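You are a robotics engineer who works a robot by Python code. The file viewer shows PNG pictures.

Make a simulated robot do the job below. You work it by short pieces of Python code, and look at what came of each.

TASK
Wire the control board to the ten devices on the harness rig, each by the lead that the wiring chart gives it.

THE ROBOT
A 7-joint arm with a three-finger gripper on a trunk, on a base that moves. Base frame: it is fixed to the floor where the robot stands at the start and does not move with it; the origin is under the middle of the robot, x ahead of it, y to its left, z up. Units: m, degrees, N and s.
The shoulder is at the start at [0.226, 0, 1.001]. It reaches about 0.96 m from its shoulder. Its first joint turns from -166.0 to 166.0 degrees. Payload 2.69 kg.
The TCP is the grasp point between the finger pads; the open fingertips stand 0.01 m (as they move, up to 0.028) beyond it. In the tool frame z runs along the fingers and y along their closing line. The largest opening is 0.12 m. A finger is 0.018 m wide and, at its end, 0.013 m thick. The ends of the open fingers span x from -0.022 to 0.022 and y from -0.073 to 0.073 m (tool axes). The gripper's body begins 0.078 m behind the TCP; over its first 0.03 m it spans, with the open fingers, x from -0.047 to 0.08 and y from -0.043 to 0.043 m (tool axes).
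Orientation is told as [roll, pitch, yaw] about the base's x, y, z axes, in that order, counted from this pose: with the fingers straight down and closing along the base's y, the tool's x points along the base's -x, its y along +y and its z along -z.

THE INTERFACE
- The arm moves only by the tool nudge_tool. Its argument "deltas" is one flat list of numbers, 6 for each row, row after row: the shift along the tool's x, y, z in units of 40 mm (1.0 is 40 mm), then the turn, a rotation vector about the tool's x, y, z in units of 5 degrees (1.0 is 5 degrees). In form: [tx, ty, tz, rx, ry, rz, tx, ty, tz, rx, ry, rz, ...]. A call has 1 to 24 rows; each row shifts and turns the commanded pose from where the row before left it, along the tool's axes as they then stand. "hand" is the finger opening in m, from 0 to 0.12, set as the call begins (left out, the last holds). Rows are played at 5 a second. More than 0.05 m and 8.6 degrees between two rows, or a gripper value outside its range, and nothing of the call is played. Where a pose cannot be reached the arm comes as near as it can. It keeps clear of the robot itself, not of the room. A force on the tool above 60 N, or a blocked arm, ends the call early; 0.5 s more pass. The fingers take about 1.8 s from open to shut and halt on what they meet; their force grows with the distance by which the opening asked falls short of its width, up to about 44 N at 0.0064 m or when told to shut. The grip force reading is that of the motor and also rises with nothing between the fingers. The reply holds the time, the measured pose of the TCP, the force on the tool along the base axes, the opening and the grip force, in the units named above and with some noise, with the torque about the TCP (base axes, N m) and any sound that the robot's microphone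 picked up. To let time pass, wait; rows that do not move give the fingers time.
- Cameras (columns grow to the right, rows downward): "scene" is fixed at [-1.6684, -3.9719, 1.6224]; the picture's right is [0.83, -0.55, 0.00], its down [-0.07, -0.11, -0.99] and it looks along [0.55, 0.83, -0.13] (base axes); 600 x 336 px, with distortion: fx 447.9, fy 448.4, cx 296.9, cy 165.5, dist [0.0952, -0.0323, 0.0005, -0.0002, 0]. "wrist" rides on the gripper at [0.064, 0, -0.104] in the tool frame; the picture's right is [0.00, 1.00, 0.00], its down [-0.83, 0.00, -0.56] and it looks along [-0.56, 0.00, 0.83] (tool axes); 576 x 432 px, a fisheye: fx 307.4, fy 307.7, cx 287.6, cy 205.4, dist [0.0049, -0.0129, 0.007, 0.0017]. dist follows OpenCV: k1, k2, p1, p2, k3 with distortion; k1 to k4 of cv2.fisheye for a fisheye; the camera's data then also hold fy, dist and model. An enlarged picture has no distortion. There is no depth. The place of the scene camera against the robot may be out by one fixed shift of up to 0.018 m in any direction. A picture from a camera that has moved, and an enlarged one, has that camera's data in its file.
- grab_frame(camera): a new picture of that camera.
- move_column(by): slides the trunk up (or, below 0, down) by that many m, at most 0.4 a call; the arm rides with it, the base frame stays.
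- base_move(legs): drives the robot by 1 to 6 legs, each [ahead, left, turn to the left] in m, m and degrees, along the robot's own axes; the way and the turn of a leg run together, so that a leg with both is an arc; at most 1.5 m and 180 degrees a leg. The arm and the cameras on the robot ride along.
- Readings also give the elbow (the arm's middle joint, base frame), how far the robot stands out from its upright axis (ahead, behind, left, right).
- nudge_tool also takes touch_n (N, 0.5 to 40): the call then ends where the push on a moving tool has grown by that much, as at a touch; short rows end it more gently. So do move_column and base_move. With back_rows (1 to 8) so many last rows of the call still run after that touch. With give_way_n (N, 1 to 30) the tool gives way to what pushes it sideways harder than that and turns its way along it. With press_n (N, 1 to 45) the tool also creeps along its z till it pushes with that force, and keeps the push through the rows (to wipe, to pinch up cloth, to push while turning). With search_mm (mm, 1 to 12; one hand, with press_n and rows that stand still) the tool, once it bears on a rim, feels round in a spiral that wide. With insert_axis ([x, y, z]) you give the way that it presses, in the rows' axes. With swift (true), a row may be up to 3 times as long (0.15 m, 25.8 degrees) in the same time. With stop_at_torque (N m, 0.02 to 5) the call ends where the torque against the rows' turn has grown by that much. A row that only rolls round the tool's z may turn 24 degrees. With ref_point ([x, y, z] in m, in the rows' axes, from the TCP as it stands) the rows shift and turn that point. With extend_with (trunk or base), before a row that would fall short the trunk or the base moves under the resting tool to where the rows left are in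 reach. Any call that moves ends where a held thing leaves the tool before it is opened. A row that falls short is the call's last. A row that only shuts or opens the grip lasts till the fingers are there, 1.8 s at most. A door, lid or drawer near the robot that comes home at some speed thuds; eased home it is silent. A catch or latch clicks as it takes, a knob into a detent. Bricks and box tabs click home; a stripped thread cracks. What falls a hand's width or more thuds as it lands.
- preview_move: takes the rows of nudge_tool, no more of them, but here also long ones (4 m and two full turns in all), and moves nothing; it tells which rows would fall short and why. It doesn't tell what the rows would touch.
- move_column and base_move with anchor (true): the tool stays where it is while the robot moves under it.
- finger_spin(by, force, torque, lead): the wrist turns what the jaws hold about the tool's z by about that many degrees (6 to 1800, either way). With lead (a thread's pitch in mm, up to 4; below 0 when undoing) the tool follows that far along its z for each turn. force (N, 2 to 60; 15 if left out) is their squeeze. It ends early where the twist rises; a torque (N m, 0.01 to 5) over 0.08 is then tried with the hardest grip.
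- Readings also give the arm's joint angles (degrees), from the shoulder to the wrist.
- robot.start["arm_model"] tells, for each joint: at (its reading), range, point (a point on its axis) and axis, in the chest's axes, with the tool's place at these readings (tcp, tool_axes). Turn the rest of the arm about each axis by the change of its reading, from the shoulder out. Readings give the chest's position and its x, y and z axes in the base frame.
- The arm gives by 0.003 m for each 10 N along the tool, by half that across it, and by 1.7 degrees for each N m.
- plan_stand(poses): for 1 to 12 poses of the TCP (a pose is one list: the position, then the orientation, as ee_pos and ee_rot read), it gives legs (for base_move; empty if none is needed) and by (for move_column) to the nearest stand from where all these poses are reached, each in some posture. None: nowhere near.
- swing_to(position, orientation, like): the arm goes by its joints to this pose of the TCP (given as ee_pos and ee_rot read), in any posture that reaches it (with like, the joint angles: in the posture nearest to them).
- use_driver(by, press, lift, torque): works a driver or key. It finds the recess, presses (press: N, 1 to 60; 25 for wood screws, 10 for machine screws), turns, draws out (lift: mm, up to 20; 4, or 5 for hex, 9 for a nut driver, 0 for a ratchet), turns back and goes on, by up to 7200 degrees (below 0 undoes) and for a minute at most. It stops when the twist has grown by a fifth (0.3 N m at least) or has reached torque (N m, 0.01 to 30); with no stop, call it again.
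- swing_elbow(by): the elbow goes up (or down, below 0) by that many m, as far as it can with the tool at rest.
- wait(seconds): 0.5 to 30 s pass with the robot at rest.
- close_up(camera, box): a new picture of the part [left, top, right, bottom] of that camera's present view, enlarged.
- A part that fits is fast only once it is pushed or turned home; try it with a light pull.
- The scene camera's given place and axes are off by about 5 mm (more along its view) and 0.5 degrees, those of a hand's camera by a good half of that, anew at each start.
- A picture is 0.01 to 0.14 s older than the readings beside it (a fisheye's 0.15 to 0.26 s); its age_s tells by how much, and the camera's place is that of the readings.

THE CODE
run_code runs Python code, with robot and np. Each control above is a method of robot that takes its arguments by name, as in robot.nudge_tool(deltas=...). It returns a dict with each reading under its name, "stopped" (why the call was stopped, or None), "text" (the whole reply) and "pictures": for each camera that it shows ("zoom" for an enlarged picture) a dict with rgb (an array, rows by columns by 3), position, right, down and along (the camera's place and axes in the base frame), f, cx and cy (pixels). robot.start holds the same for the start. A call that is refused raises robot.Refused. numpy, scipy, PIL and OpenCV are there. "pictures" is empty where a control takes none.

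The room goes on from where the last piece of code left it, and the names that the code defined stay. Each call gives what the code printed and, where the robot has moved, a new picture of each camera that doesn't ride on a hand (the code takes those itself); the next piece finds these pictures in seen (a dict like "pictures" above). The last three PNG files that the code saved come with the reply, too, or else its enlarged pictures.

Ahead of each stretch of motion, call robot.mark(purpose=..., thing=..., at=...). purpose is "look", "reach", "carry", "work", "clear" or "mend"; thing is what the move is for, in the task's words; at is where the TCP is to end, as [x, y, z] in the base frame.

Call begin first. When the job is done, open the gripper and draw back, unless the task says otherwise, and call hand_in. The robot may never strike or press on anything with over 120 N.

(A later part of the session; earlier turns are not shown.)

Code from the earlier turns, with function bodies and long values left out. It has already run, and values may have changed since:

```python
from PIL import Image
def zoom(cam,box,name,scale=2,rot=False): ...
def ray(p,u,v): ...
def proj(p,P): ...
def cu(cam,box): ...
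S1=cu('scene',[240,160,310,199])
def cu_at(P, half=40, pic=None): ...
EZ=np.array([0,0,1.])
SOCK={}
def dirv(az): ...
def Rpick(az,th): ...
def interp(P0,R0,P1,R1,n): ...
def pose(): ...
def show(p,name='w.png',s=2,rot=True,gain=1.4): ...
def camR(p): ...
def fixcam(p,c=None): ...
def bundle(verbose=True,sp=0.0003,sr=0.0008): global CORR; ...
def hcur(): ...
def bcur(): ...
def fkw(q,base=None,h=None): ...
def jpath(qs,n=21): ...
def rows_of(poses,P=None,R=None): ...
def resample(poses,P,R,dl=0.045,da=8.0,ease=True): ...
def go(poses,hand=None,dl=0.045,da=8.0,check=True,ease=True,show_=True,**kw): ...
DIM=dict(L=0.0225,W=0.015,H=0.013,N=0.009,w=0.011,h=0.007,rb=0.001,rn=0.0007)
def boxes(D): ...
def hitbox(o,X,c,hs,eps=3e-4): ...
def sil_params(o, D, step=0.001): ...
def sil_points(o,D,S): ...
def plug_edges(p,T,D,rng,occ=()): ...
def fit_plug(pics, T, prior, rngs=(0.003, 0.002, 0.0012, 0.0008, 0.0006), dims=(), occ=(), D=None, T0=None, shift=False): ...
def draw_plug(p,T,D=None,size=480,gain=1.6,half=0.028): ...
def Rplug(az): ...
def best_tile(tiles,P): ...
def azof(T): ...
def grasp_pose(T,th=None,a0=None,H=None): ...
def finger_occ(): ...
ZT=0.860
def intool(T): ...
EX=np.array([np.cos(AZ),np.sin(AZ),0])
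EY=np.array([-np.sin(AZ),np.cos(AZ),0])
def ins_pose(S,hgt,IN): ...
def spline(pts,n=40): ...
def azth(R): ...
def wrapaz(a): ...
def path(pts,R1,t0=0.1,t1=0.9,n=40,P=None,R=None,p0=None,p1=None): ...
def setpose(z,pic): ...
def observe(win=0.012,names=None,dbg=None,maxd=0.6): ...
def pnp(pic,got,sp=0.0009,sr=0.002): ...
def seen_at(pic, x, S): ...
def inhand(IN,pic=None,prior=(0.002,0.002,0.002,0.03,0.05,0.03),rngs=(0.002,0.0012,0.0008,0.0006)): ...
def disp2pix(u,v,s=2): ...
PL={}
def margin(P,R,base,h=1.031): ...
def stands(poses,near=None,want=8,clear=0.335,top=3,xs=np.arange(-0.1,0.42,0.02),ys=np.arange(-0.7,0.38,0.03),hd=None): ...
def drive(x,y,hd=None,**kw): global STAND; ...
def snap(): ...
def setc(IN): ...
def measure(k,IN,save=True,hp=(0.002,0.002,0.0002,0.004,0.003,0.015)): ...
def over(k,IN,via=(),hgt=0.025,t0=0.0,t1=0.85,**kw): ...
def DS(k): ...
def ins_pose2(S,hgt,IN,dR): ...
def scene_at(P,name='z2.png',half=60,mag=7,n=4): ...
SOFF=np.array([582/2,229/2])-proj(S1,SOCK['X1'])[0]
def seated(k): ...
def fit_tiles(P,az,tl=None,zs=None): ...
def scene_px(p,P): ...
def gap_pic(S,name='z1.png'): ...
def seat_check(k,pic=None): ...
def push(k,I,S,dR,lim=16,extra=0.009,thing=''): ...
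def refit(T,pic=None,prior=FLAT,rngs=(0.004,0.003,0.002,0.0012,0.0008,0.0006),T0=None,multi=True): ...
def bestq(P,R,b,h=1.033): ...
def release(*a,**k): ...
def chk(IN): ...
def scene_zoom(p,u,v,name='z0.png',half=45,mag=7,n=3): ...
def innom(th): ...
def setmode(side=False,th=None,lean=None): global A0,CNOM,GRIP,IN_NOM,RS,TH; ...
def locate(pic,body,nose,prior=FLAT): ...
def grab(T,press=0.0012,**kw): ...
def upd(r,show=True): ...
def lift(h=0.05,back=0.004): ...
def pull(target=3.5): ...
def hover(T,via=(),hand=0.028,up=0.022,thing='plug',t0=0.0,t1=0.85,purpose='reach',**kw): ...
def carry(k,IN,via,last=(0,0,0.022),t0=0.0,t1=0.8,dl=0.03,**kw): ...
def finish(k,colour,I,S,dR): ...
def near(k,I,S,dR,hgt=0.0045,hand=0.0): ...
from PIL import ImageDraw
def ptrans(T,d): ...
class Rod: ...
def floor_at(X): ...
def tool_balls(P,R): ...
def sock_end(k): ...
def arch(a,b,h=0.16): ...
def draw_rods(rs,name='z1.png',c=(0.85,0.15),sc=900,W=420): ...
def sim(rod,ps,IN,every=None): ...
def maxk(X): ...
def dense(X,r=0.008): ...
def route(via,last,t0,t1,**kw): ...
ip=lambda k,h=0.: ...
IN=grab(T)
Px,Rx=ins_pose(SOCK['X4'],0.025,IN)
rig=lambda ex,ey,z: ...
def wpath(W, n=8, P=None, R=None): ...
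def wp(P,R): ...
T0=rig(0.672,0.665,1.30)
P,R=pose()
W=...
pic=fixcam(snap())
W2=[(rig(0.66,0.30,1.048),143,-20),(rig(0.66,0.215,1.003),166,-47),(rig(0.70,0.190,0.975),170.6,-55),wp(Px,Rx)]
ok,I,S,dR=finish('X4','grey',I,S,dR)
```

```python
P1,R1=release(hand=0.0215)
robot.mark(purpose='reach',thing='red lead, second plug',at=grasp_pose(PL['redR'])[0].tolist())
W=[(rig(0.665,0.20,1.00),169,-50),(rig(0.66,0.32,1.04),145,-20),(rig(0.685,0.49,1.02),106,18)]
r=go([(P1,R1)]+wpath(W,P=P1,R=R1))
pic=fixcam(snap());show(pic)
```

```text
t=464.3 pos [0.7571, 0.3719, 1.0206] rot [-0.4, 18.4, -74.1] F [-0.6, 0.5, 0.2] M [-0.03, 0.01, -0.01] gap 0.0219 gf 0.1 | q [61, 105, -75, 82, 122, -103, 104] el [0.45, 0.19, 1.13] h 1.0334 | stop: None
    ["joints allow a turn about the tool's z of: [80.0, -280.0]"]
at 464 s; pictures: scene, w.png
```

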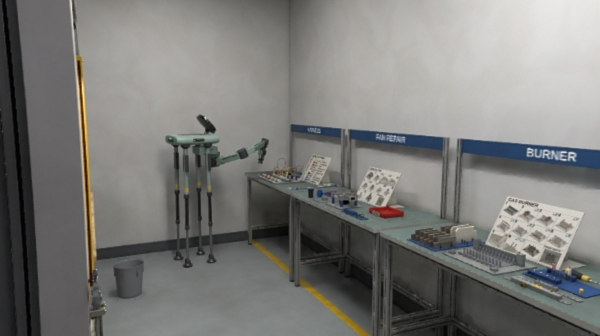

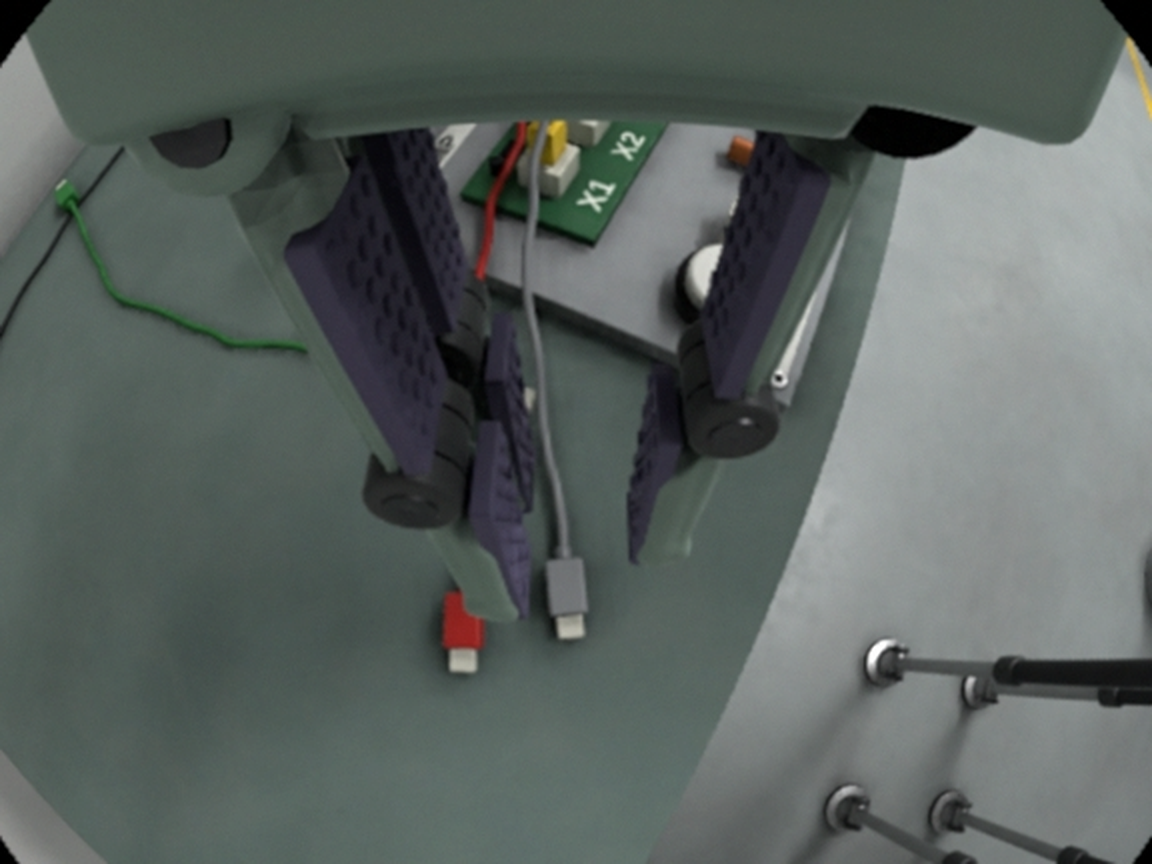

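```python
Tgr,_,_=locate(pic,(566,585),(570,626));PL['greyF']=Tgr
T=PL['redR']
print('apart',np.cross(T[1][:,0],Tgr[0]-T[0])[2])
T=hover(T,thing='red lead, second plug',t0=0.0,t1=0.8,hand=0.027)
IN=grab(T)
```

```text
plug [0.7537 0.3992 0.8665] az 112.0 tilt [-0.6  0.1] {'n': 105, 'med': 0.029, 'inl': 1.0}
apart 0.045775552970694945
t=465.8 pos [0.8038, 0.3953, 0.9163] rot [0.3, 34.8, -74.5] F [0.3, 0.6, 0.0] M [-0.02, 0.0, 0.0] gap 0.0268 gf 0.2 | q [56, 91, -80, 73, 123, -97, 97] el [0.48, 0.2, 1.05] h 1.0336 | stop: None
    ["joints allow a turn about the tool's z of: [90.0, -270.0]"]
plug [0.7941 0.4244 0.8665] az 106.0 tilt [0.  0.1] {'n': 113, 'med': 0.05, 'inl': 0.99}
touch dz 0.3 stopped in row 13: t
t=470.4 pos [0.7991, 0.398, 0.8965] rot [0.3, 35.3, -74.3] F [0.2, 0.1, 2.2] M [0.09, -0.04, 0.05] gap 0.016 gf 20.7 | q [56, 89, -81, 74, 122, -96, 97] el [0.49, 0.19, 1.04] h 1.0336 | stop: None
    ['mean force: [0.72, -0.04, 2.36]', "joints allow a turn about the tool's z of: [90.0, -270.0]"]
plug [0.7929 0.4239 0.8679] az 105.7 tilt [-0.  -0.1] {'n': 79, 'med': 0.036, 'inl': 1.0}
in hand a,b,c [ 26.52  -0.83 -28.78] nom [ 27.9  -0.9 -29.1] rot [0.1 0.3 0.1]
at 470 s; pictures: scene, z0.png, z2.png
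```

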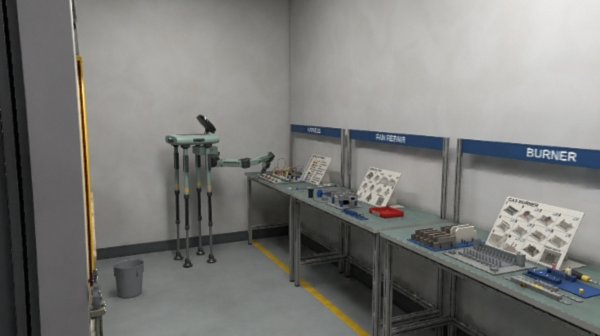

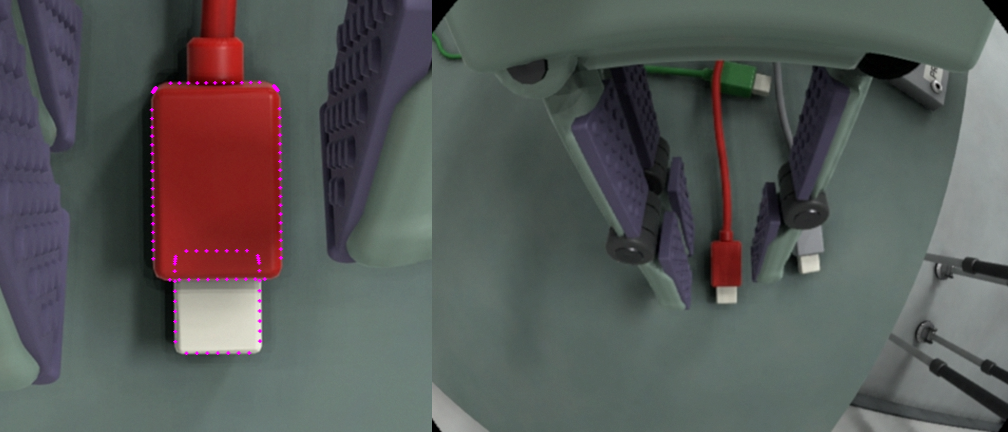

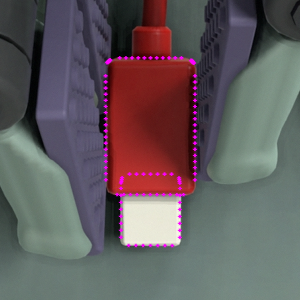

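```python
def carryw(k,IN,W,thing,dl=0.03,da=7,lift_=True):
    Pi,Ri=ins_pose(SOCK[k],0.025,IN)
    L=lift(0.045) if lift_ else [pose()]
    ps=wpath(list(W)+[wp(Pi,Ri)],P=L[-1][0],R=L[-1][1]);ps[-1]=(Pi,Ri)
    kk=int(np.ceil(len(ps)/22));tx=robot.preview_move(deltas=rows_of(L[-1:]+ps[kk-1::kk][:22]+[ps[-1]]))['text']
    assert tx.startswith('every row'),tx
    robot.mark(purpose='carry',thing=thing,at=Pi.tolist())
    if lift_: go(L,dl=0.015,show_=False)
    r=go(ps,dl=dl,da=da);assert not r['stopped']
    r=upd(robot.wait(seconds=0.5),False)
    out=measure(k,IN);zoom('scene',[245,150,315,189],'z1.png',1.6)
    return out
W=[(rig(0.745,0.48,1.02),106,18),(rig(0.745,0.395,1.10),116,-8),(rig(0.695,0.29,1.12),145,-35),(rig(0.65,0.215,1.06),167,-52),(rig(0.647,0.204,0.995),170.6,-55)]
b=bcur()
for P_,a_,h_ in W: bestq(P_,Rpick(a_,h_),b)
I,S,dR=carryw('flow',IN,W,'red lead to the flow sensor')
```

```text
[0.81 0.35 1.02] [106.  18.] -80 [  53.  111.  -88.   65.  127. -101.   92.] 13 [0.48 0.23 1.17]
   [0.8  0.27 1.1 ] [116.  -8.] -80 [  58.  118.  -81.   69.  106. -106.   79.] 6 [0.45 0.23 1.21]
   [0.73 0.17 1.12] [145. -35.] -100 [ 83. 104. -58. 101.  81. -98.  53.] 17 [0.33 0.14 1.14]
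   [0.68 0.11 1.06] [167. -52.] -110 [107.  87. -60. 116.  81. -70.  23.] 31 [0.18 0.12 1.03]
   [0.67 0.1  1.  ] [171. -55.] -100 [115.  88. -74. 119.  82. -52.  17.] 28 [0.13 0.13 1.03]
t=476.5 pos [0.6694, 0.0924, 0.9599] rot [0.0, -54.8, -9.6] F [0.3, 0.4, -0.4] M [0.01, 0.0, 0.0] gap 0.016 gf 20.8 | q [113, 74, -70, 120, 73, -61, 14] el [0.15, 0.14, 0.95] h 1.0331 | stop: None
    ["joints allow a turn about the tool's z of: [170.0, -190.0]"]
in hand [ 5.17  0.87 39.07] rot [ 0. -0.  0.] {'n': 80, 'med': 0.035, 'inl': 0.95}
pnp ['X6', 'X7', 'press', 'flow', 'return', 'over', 'X8', 'X9'] [0.12 0.05 0.03 0.04 0.09 0.11 0.09 0.07] | block-pnp [ 0.27 -0.05 -0.54] 87 0.98 | tip-pnp [-2.11 -2.28 23.06]
at 477 s; pictures: scene, z0.png, z1.png
```

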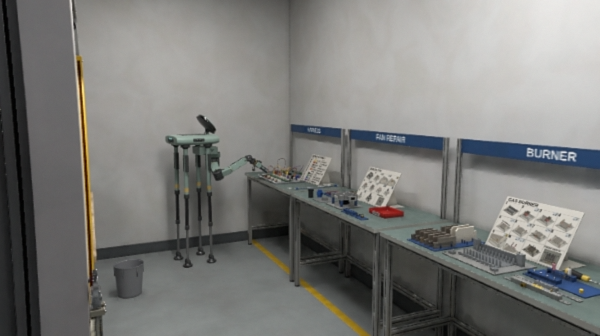

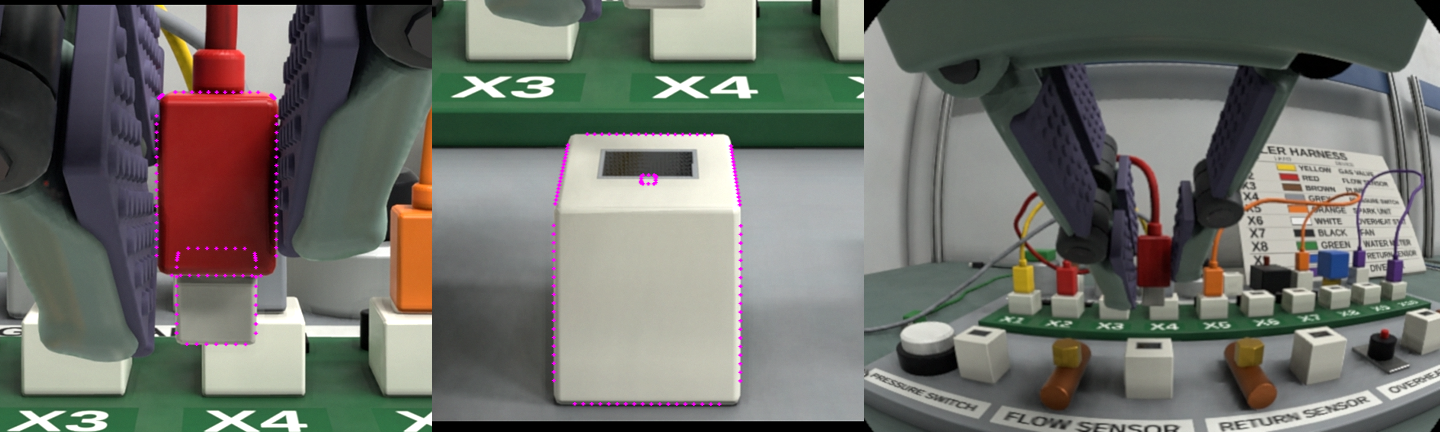

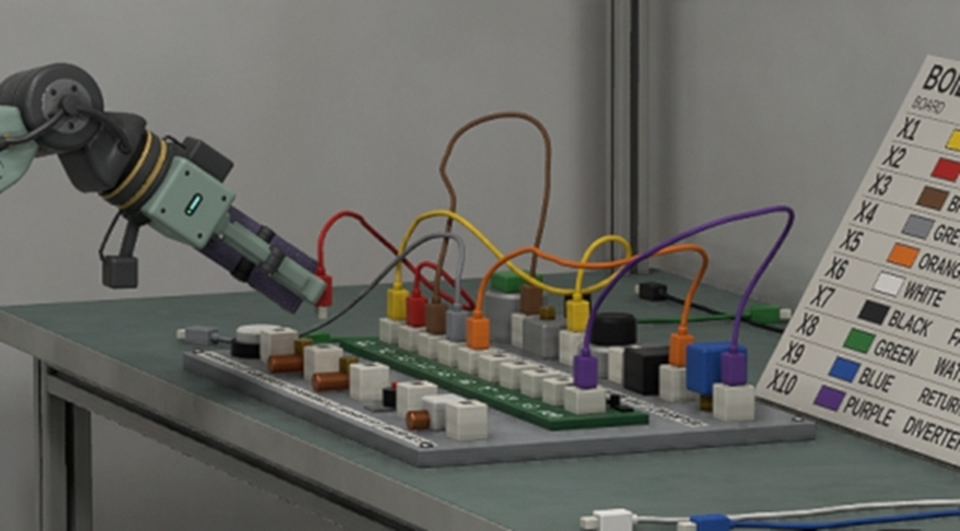

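```python
ok,I,S,dR=finish('flow','red',I,S,dR)
```

```text
in hand [ 5.19  1.04 39.  ] rot [ 0.  -0.  -0.3] {'n': 80, 'med': 0.053, 'inl': 0.9}
pnp ['press', 'return'] [0.01 0.01] | block-pnp [ 0.13  0.03 -0.44] 78 1.0 | tip-pnp [0.72 0.48 4.63]
t=482.8 pos [0.6723, 0.094, 0.9257] rot [-0.8, -56.5, -8.4] F [1.1, 1.9, 14.6] M [-0.03, -0.42, 0.03] gap 0.016 gf 43.7 | q [115, 70, -74, 122, 68, -58, 12] el [0.15, 0.15, 0.92] h 1.0341 | stop: None
    ['mean force: [1.11, 1.65, 14.85]', "joints allow a turn about the tool's z of: [180.0, -200.0]", 'heard: snap']
tip depth mm 12.3
snap True
pull -1.2 N after 8.0 mm []
pull 0.7 N after 2.0 mm []
pull 5.5 N after 1.2 mm []
at 487 s; pictures: scene, z0.png, z1.png
```

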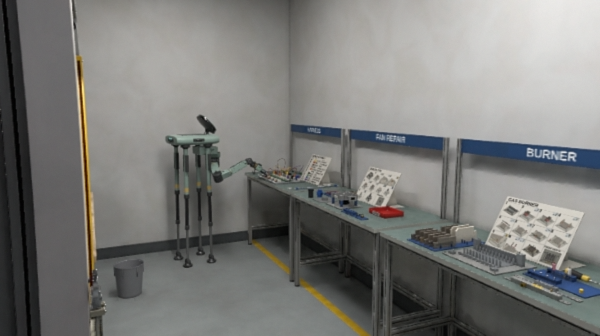

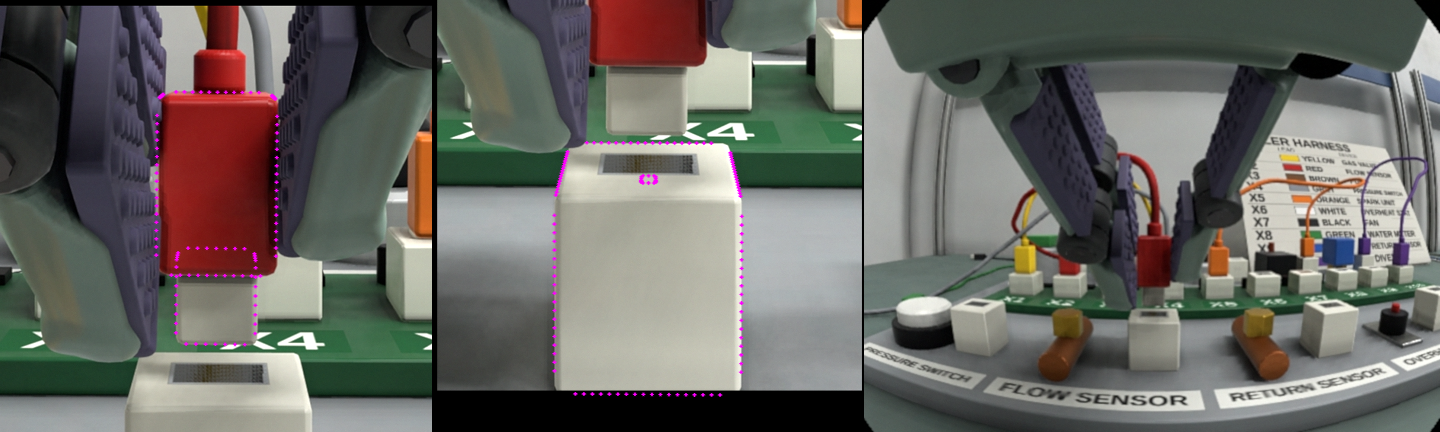

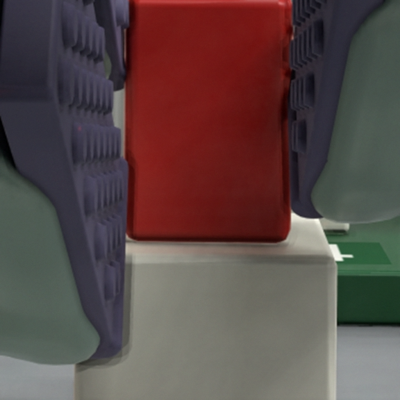

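```python
def hoverw(T,W,pre=(),hand=0.028,thing='plug',up=0.022,purpose='reach'):
    Pg,Rg=grasp_pose(T);a,h=azth(Rg)
    P,R=pre[-1] if pre else pose()
    ps=list(pre)+wpath(list(W)+[(Pg+[0,0,up+0.035]-0.01*dirv(azof(T)),a,h-3),(Pg+[0,0,up],a,h)],P=P,R=R)
    robot.mark(purpose=purpose,thing=thing,at=Pg.tolist())
    P,R=pose();ps=resample(ps,P,R,0.04,8,True)
    kk=int(np.ceil(len(ps)/23));tx=robot.preview_move(deltas=rows_of(ps[kk-1::kk][:23]+[ps[-1]]))['text'];assert tx.startswith('every row'),tx
    n1=len(ps)//2 if (pre or len(ps)>24) else 0
    if n1: r=upd(robot.nudge_tool(deltas=rows_of(ps[:n1],P,R)),False);P,R=ps[n1-1]
    r=upd(robot.nudge_tool(deltas=rows_of(ps[n1:],P,R),hand=hand))
    r=upd(robot.wait(seconds=0.5),False)
    pic=fixcam(snap());T,z,info=refit((np.r_[T[0][:2],ZT+DIM['H']/2],Rplug(azof(T))),pic)
    a=draw_plug(z,T,size=432);b=np.clip(pic['rgb'][::-1,::-1]*1.4,0,255).astype(np.uint8)
    Image.fromarray(np.hstack([a,b])).save('z0.png')
    assert info['inl']>0.85 and info['n']>85,'poor fit'
    return T
P1,R1=release(hand=0.0215)
T=hoverw(PL['greyF'],[(rig(0.59,0.24,0.995),165,-45),(rig(0.615,0.38,1.01),135,-8)],pre=[(P1,R1)],thing='grey lead, second plug')
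IN=grab(T)
```

```text
t=492.3 pos [0.7597, 0.3726, 0.9189] rot [0.8, 34.3, -67.5] F [0.4, 0.7, -0.8] M [0.02, 0.03, 0.04] gap 0.028 gf 0.0 | q [61, 93, -81, 78, 126, -100, 91] el [0.46, 0.18, 1.05] h 1.0297 | stop: None
    ["joints allow a turn about the tool's z of: [100.0, -270.0]"]
plug [0.7528 0.3964 0.8671] az 112.8 tilt [-0.  -0.1] {'n': 112, 'med': 0.062, 'inl': 1.0}
touch dz 0.1 stopped in row 11: t
t=496.7 pos [0.7674, 0.3702, 0.8951] rot [0.2, 35.4, -67.2] F [0.3, 0.6, 2.6] M [0.09, -0.02, -0.02] gap 0.0157 gf 20.4 | q [60, 91, -82, 76, 124, -100, 89] el [0.47, 0.18, 1.04] h 1.0298 | stop: None
    ['mean force: [0.89, 0.49, 1.9]', "joints allow a turn about the tool's z of: [100.0, -260.0]"]
plug [0.7569 0.398  0.8668] az 112.3 tilt [-0.2 -0.7] {'n': 78, 'med': 0.059, 'inl': 0.97}
in hand a,b,c [ 29.47  -0.95 -28.55] nom [ 27.9  -0.9 -29.1] rot [-0.5  0.7 -0.4]
at 497 s; pictures: scene, z0.png, z2.png
```

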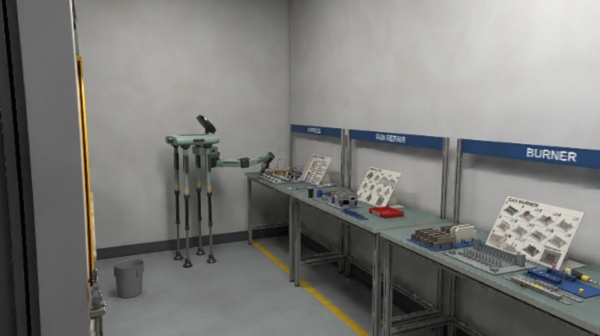

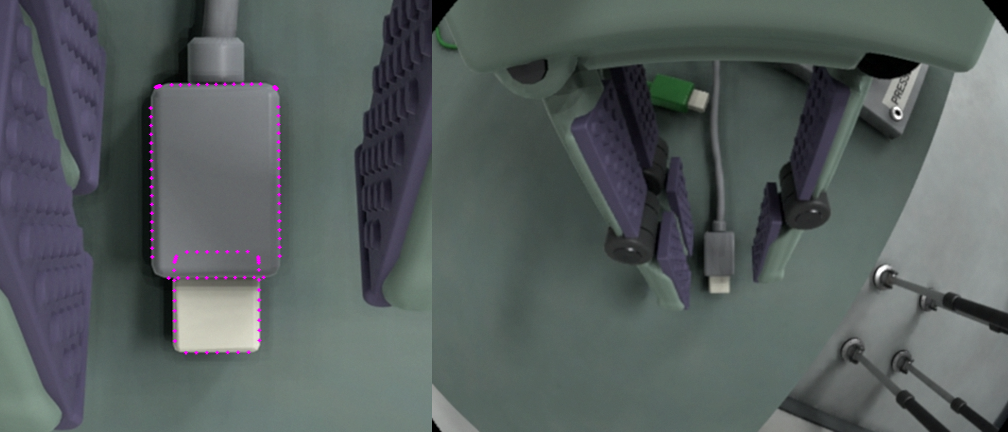

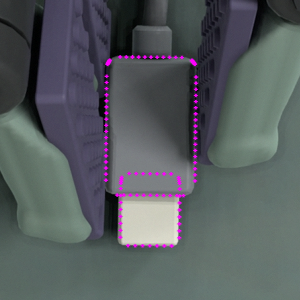

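```python
W=[(rig(0.665,0.465,1.0),124,6),(rig(0.645,0.38,1.02),152,-32),(rig(0.646,0.312,0.995),169,-53)]
I,S,dR=carryw('press',IN,W,'grey lead to the pressure switch')
```

```text
t=502.0 pos [0.688, 0.1899, 0.9636] rot [-0.5, -55.6, -8.7] F [0.5, -0.2, 0.0] M [-0.01, -0.01, 0.02] gap 0.0157 gf 20.6 | q [110, 82, -74, 133, 65, -60, 35] el [0.17, 0.13, 0.99] h 1.0304 | stop: None
    ["joints allow a turn about the tool's z of: [180.0, -120.0]"]
in hand [ 7.62  1.26 40.74] rot [ 0.  -0.  -1.1] {'n': 80, 'med': 0.075, 'inl': 0.93}
pnp ['X6', 'X7', 'press', 'X8'] [0.04 0.13 0.02 0.05] | block-pnp [ 0.44 -0.1  -0.59] 85 1.0 | tip-pnp [-0.46 -0.61 23.79]
at 503 s; pictures: scene, z0.png, z1.png
```

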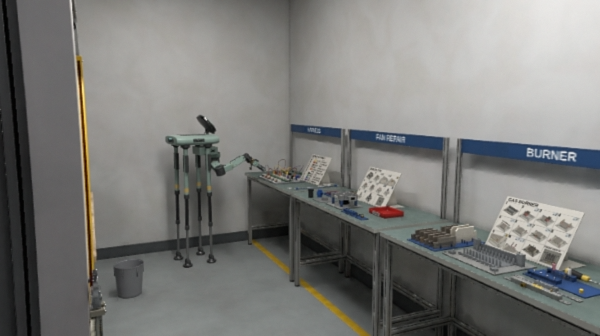

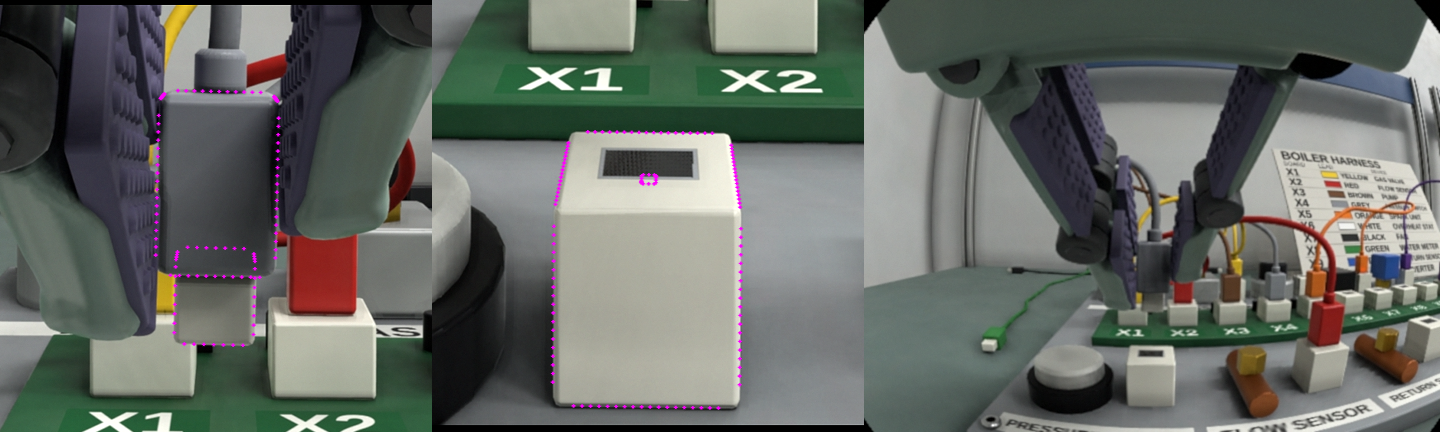

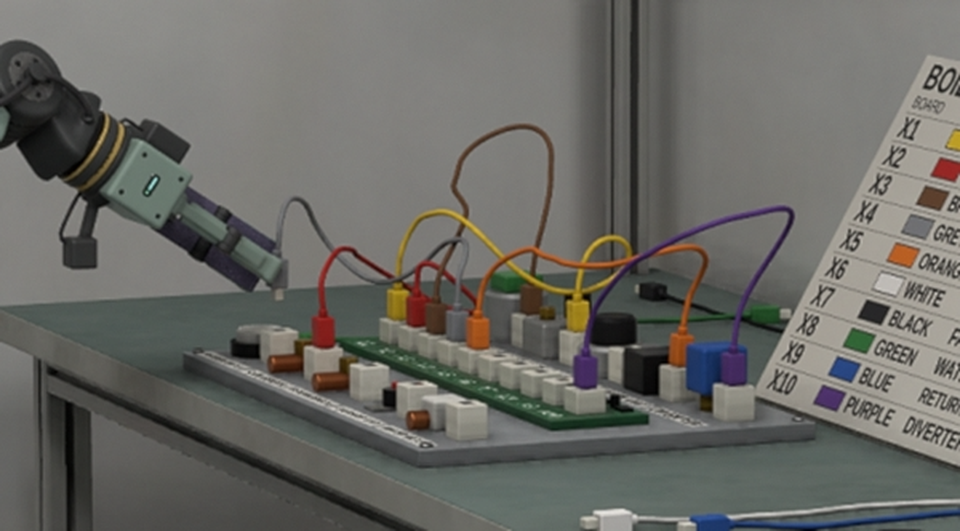

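```python
ok,I,S,dR=finish('press','grey',I,S,dR)
```

```text
in hand [ 7.63  1.18 40.67] rot [ 0.1 -0.  -0.8] {'n': 78, 'med': 0.083, 'inl': 0.86}
pnp [] None | block-pnp [1.31 0.78 0.06] 86 1.0 | tip-pnp [1.22 0.6  5.32]
t=508.3 pos [0.6891, 0.1921, 0.9295] rot [-2.3, -56.2, -7.5] F [-2.8, 1.5, 2.7] M [-0.03, -0.01, 0.0] gap 0.0157 gf 43.8 | q [111, 78, -80, 134, 57, -58, 35] el [0.16, 0.13, 0.96] h 1.0318 | stop: stopped in row 18: the force on the tool changed by as much as was asked; the commanded pose now lies on the row's line, as far along as the tool got
    ["joints allow a turn about the tool's z of: [170.0, -110.0]", 'heard: snap', "stopped in row 18: the force on the tool changed by as much as was asked; the commanded pose now lies on the row's line, as far along as the tool got"]
tip depth mm 10.1
snap True
pull 2.1 N after 2.6 mm []
at 510 s; pictures: scene, z0.png, z1.png
```

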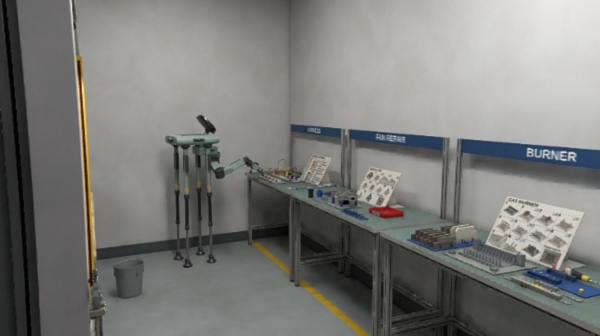

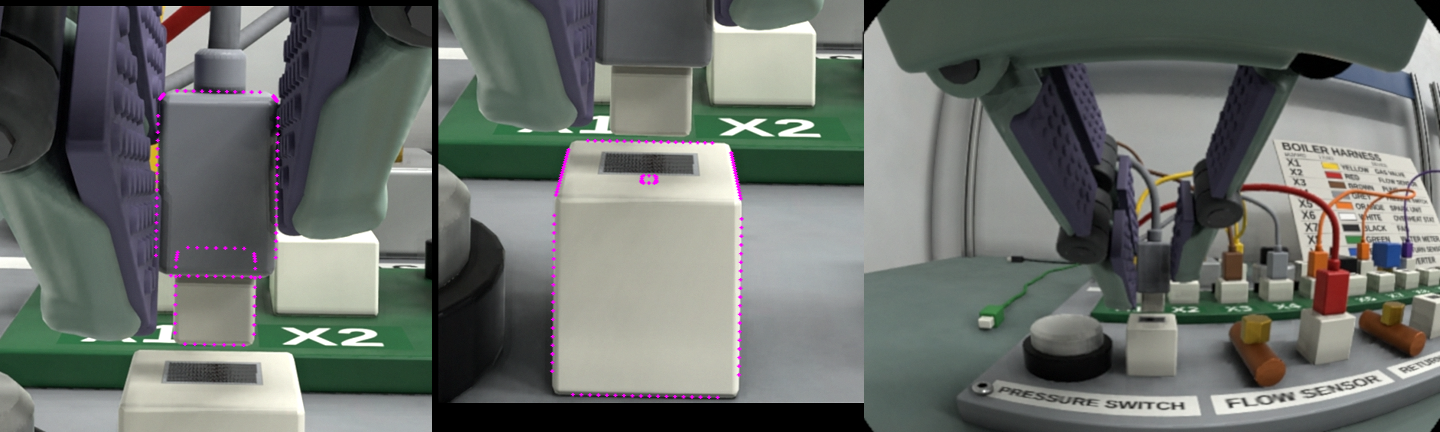

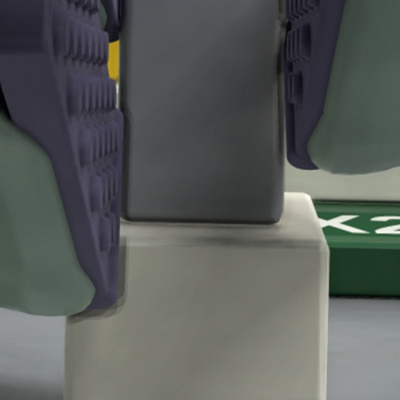

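```python
def scene_cal(box=[262,158,312,186],n=3):
    ps=[cu('scene',box) for _ in range(n)];p=dict(ps[0]);p['rgb']=np.mean([q['rgb'].astype(float) for q in ps],0)
    d=np.linalg.norm(SOCK['X5']-np.array(S1['position']))
    p['position']=np.array(p['position'])-d/S1['f']*(SOFF[0]*np.array(S1['right'])+SOFF[1]*np.array(S1['down']))
    return p
def overlay(p,name,curves=(),pts=(),s=2,rot=False,gain=1.3):
    im=Image.fromarray(np.clip(p['rgb']*gain,0,255).astype(np.uint8));im=im.resize((im.width*s,im.height*s),Image.LANCZOS);d=ImageDraw.Draw(im)
    for X in list(curves)+[np.array(pts)]*(len(pts)>0):
        for u,v in (proj(p,X)+0.5)*s: d.ellipse([u-1.5,v-1.5,u+1.5,v+1.5],fill='cyan')
    (im.rotate(180) if rot else im).save(name)
sp=scene_cal();overlay(sp,'z0.png',pts=list(SOCK.values()))
pic=fixcam(snap());wz=setpose(cu_at(SOCK['X7']+[0.03,0,0.06],95,pic),pic);overlay(wz,'z1.png',pts=list(SOCK.values()),rot=True)
```

```text
at 510 s; pictures: z0.png, z1.png
```

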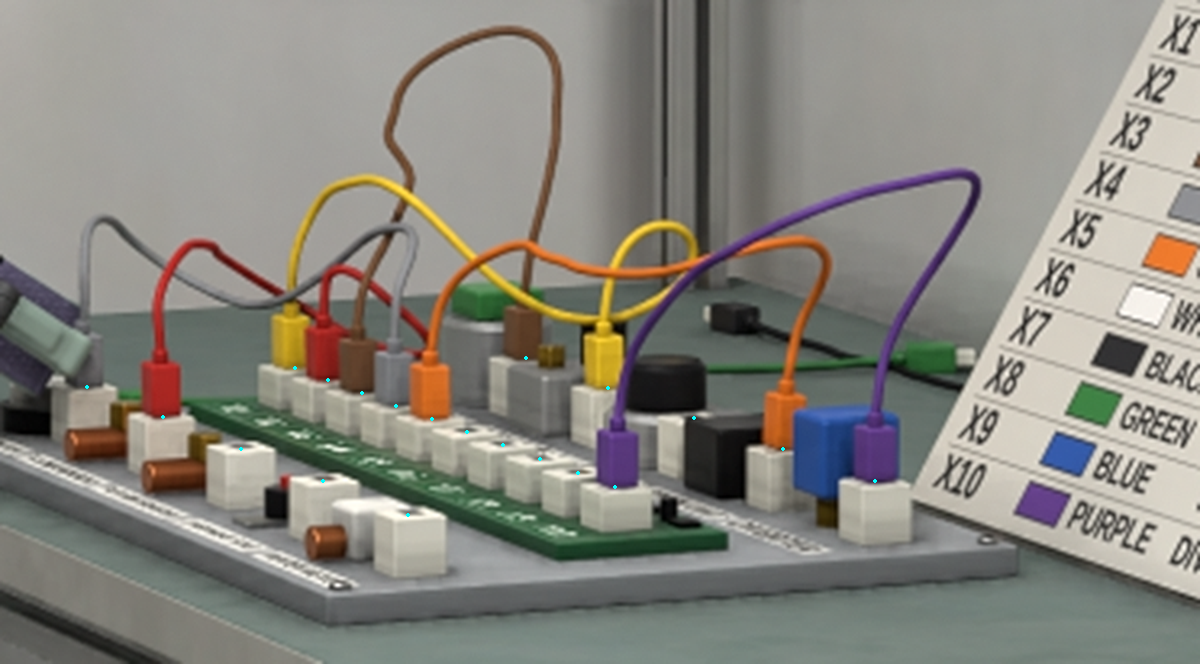

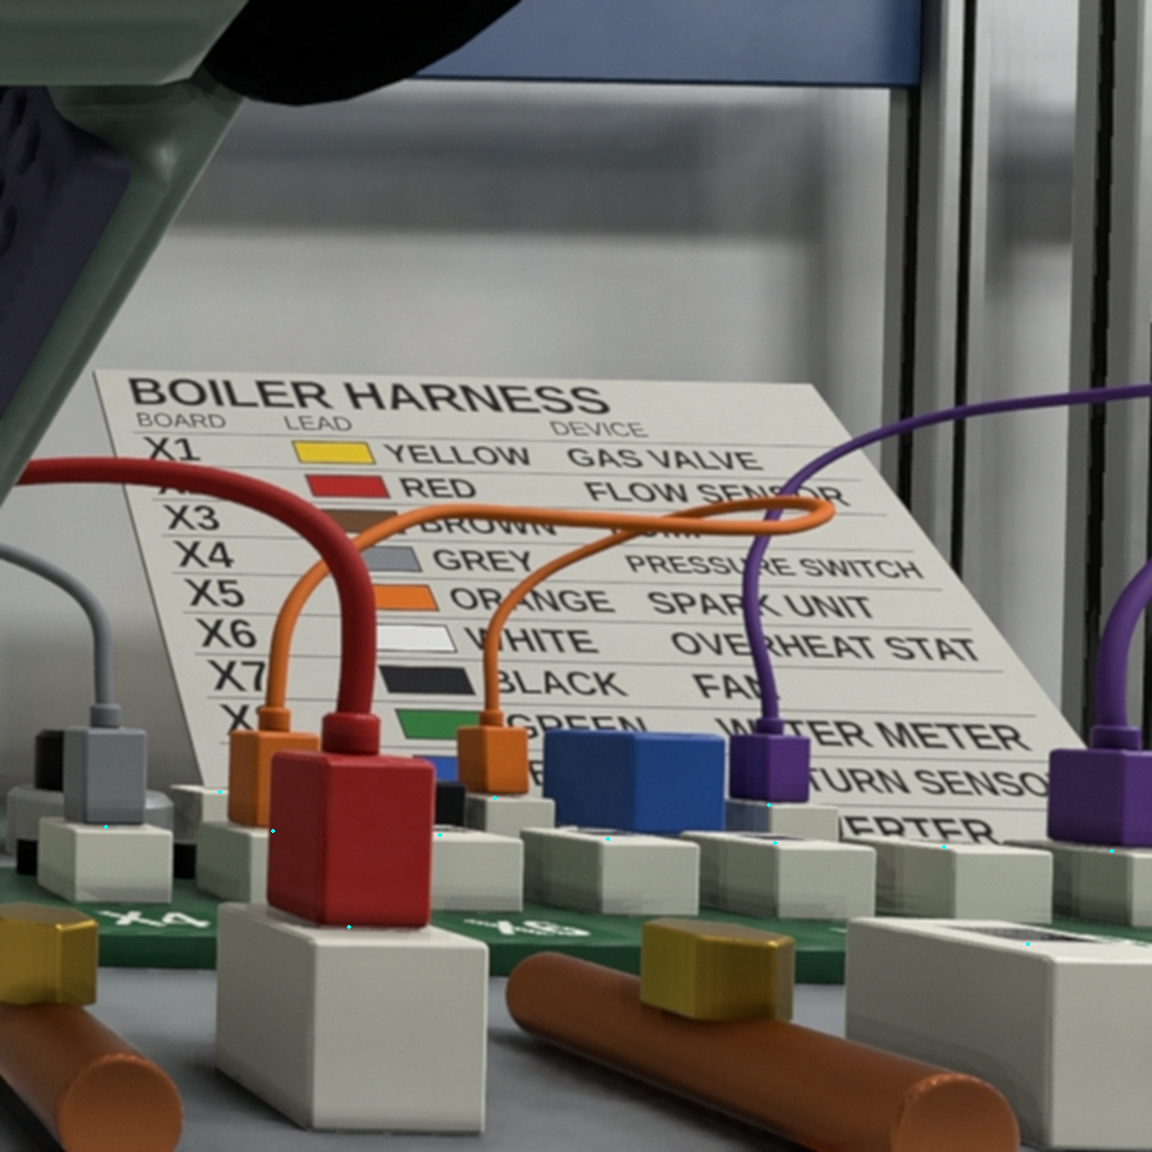

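```python
from scipy.optimize import least_squares
from scipy.interpolate import CubicSpline
def fit_cable(k0,k1,views,init,L=0.395):
    a=SOCK[k0]+0.028*EZ;b=SOCK[k1]+0.028*EZ;n=len(init)
    def curve(v):
        C=np.vstack([a,v.reshape(-1,3),b]);s=np.linspace(0,1,n+2)
        return CubicSpline(s,C,bc_type=((1,0.35*EZ),(1,-0.35*EZ)))(np.linspace(0,1,120))
    def res(v):
        X=curve(v);r=[]
        for p,uv in views:
            q=proj(p,X);uv=np.array(uv,float);dist=np.linalg.norm(X.mean(0)-p['position'])/p['f']
            D=np.linalg.norm(q[:,None]-uv[None],axis=2);r+=list(D.min(0)*dist*1e3)
        d=np.linalg.norm(np.diff(X,axis=0),axis=1);r+=list((d-d.mean())*600)+[(d.sum()-L+0.008)*200]+list(np.diff(X,2,axis=0).ravel()*1200)
        return r
    s=least_squares(res,np.array(init).ravel(),x_scale=0.01);return curve(s.x),s.cost
sv=lambda L:(sp,[(u/2-0.5,v/2-0.5) for u,v in L]);wv=lambda L:(wz,[(575.5-u/2,575.5-v/2) for u,v in L])
Xo,c=fit_cable('X5','spark',[sv([(433,325),(445,288),(480,257),(522,246),(570,265),(630,272),(690,266),(750,248),(800,241),(826,262),(812,298),(793,345)]),wv([(278,650),(295,595),(345,550),(430,514),(520,515),(620,523),(720,528),(800,522),(828,510),(790,501),(700,514),(600,543),(530,578),(495,630)])],
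 [rig(0.785,0.135,0.972),rig(0.79,0.09,0.985),rig(0.80,0.035,0.978),rig(0.815,-0.02,0.98),rig(0.85,-0.05,0.99),rig(0.88,-0.02,0.98),rig(0.89,0.005,0.96)])
M3=np.array([EX,EY,EZ]);print(c,(Xo@M3.T)[::8].round(3))
overlay(sp,'z0.png',[Xo]);overlay(wz,'z1.png',[Xo],rot=True,s=1)
```

```text
44.551026638231896 [[ 0.785  0.15   0.928]
 [ 0.788  0.146  0.953]
 [ 0.793  0.13   0.973]
 [ 0.797  0.104  0.982]
 [ 0.801  0.075  0.984]
 [ 0.804  0.045  0.983]
 [ 0.801  0.014  0.983]
 [ 0.798 -0.017  0.985]
 [ 0.813 -0.039  0.99 ]
 [ 0.842 -0.047  0.997]
 [ 0.871 -0.044  0.999]
 [ 0.891 -0.034  0.996]
 [ 0.903 -0.018  0.985]
 [ 0.904 -0.003  0.969]
 [ 0.898  0.005  0.948]]
at 510 s; pictures: z0.png, z1.png
```

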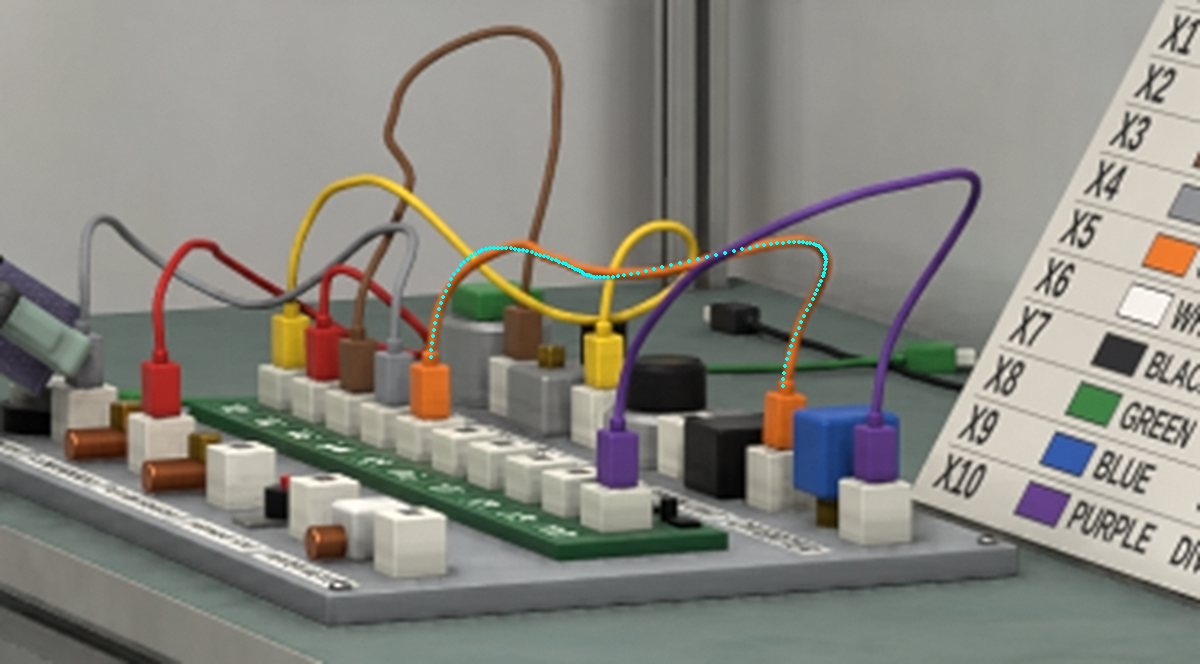

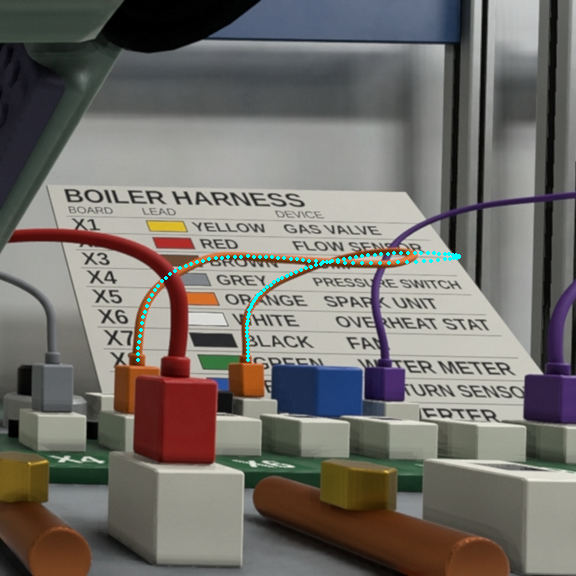

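```python
print([k for k in robot.start.keys()]);print(robot.start['text'][:1500])
for z in(1.7,1.9,2.1,2.3):
    try: print(z,robot.plan_stand(poses=[[0.7,0.47,z,0,-80,0]])['text'])
    except Exception as e: print(e)
Image.new('RGB',(8,8)).save('z0.png')
```

```text
['stopped', 'text', 'time_s', 'ee_pos', 'ee_rot', 'wrist_force', 'moment', 'finger_gap', 'grip_force', 'joint angles', 'elbow', 'trunk travel left (down, up)', 'robot x, y, heading', 'stands out', 'chest position', 'chest axes', 'pictures', 'arm_model']
time_s: 0.0
ee_pos: [0.552, 0.1559, 1.1478]
ee_rot: [0.1, -0.1, 0.0]
wrist_force: [0.6, 1.2, 0.5]
moment: [0.03, 0.03, 0.01]
finger_gap: 0.1198
grip_force: 0.2
joint angles: [36.6, 121.8, -53.6, 98.0, -49.2, 115.2, -98.4]
elbow: [0.4818, -0.152, 1.2063]
trunk travel left (down, up): [-0.578, 0.035]
robot x, y, heading: [0.0026, 0.0021, 0.0]
stands out: [0.599, 0.306, 0.306, 0.306]
chest position: [0.126, 0.0003, 1.0011]
chest axes: [[1.0, 0.0, 0.0], [0.0, 1.0, 0.0], [0.0, 0.0, 1.0]]
1.7 legs: None
by: None
1.9 legs: None
by: None
2.1 legs: None
by: None
2.3 legs: None
by: None
at 510 s; pictures: scene, z0.png
```

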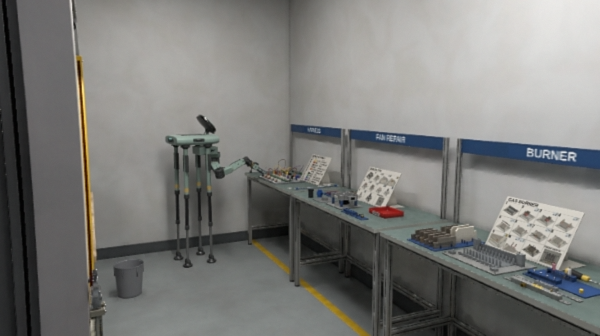

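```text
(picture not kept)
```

```python
sp2=scene_cal([275,120,315,178]);print(sp2['rgb'].shape)
im=np.clip((sp2['rgb']-60)*2.2,0,255).astype(np.uint8);Image.fromarray(im).resize((im.shape[1]*2,im.shape[0]*2),Image.LANCZOS).save('z0.png')
pic=fixcam(snap());wz2=setpose(cu_at(rig(1.2,0.8,1.0),70,pic),pic)
im=np.clip((wz2['rgb'][::-1,::-1]-40.)*1.9,0,255).astype(np.uint8);Image.fromarray(im).resize((1152,1152),Image.LANCZOS).save('z1.png')
```

```text
(332, 600, 3)
at 510 s; pictures: z0.png, z1.png
```

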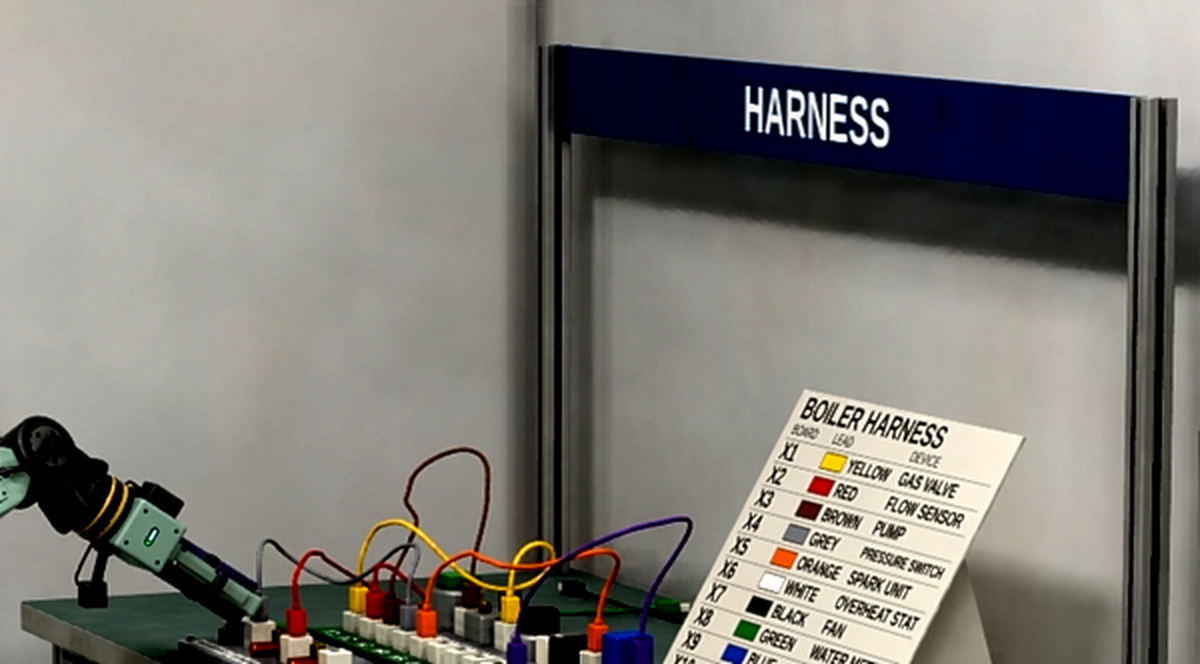

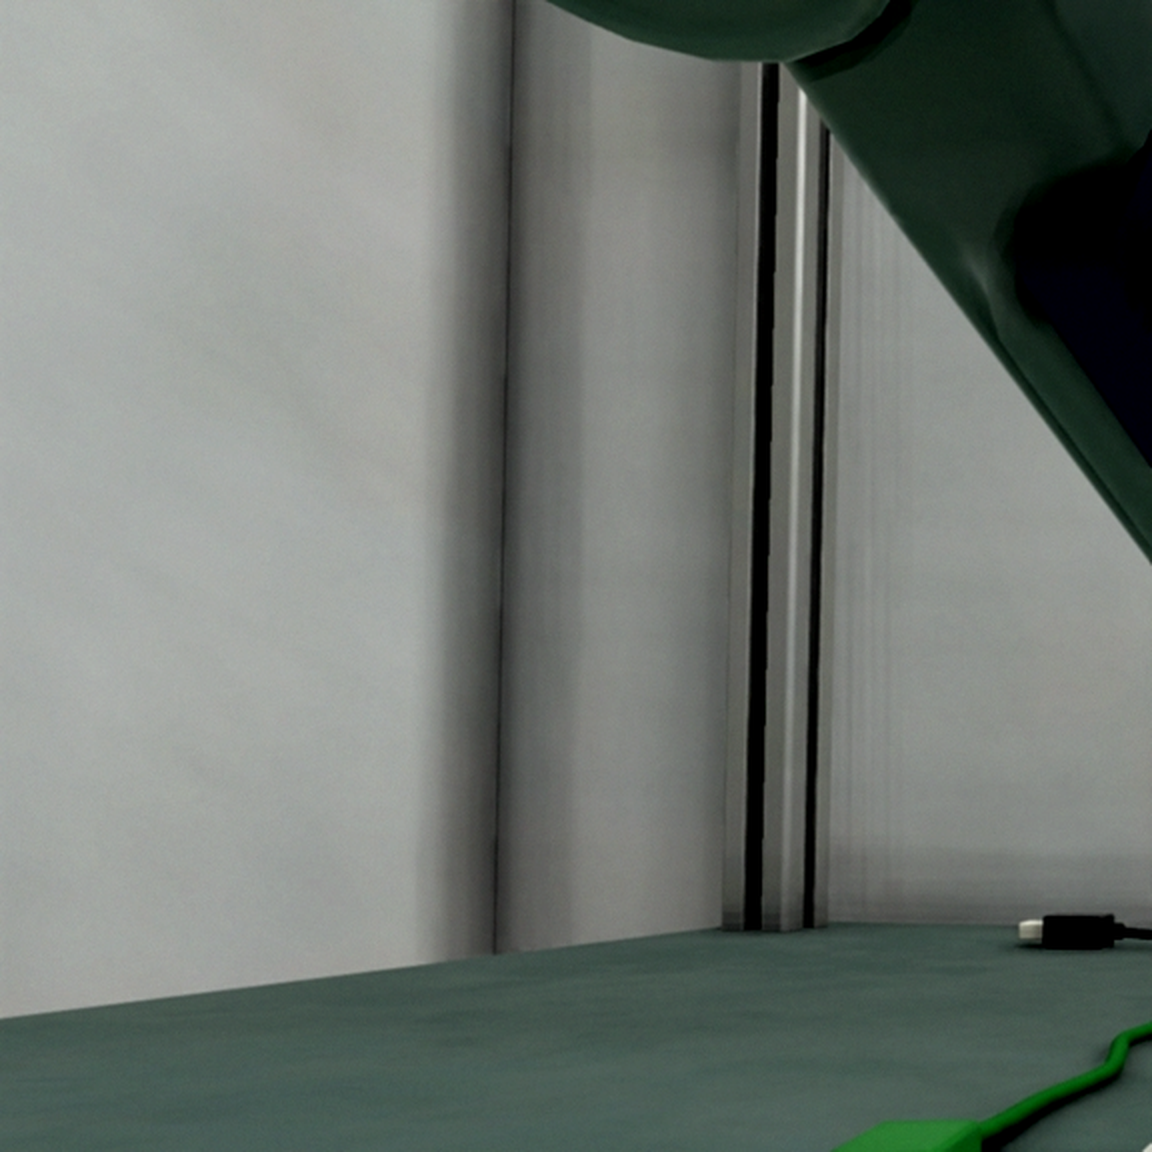

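```python
def tri2(r1,r2):
    (o1,d1),(o2,d2)=r1,r2;t=np.linalg.solve(np.c_[d1[:2],-d2[:2]],(o2-o1)[:2]);return o1+t[0]*d1
S_=lambda u,v:ray(sp2,u/2-0.5,v/2-0.5);W_=lambda u,v:ray(wz2,575.5-u/2,575.5-v/2)
for nm,a,b in[('corner',(537,22),(503,500)),('upright near edge',(552,300),(794,600))]:
    q=tri2(S_(*a),W_(*b));print(nm,q,(M3@q).round(3))
# chart corners from the scene view and the wrist view
wz_=lambda u,v:ray(wz,575.5-u/2,575.5-v/2)
for nm,a,b in[('chart top left',(803,389),(95,370)),('chart top right',(1025,436),(812,383))]:
    q=tri2(S_(*a),wz_(*b));print(nm,q,(M3@q).round(3))
Image.new('RGB',(8,8)).save('z0.png')
```

```text
corner [1.3619 0.7103 1.4353] [1.228 0.923 1.435]
upright near edge [1.2692 0.5372 1.1513] [1.165 0.737 1.151]
chart top left [ 1.12   -0.1254  1.1247] [1.125 0.059 1.125]
chart top right [ 1.0546 -0.5431  1.1251] [ 1.129 -0.364  1.125]
at 510 s; pictures: z0.png
```

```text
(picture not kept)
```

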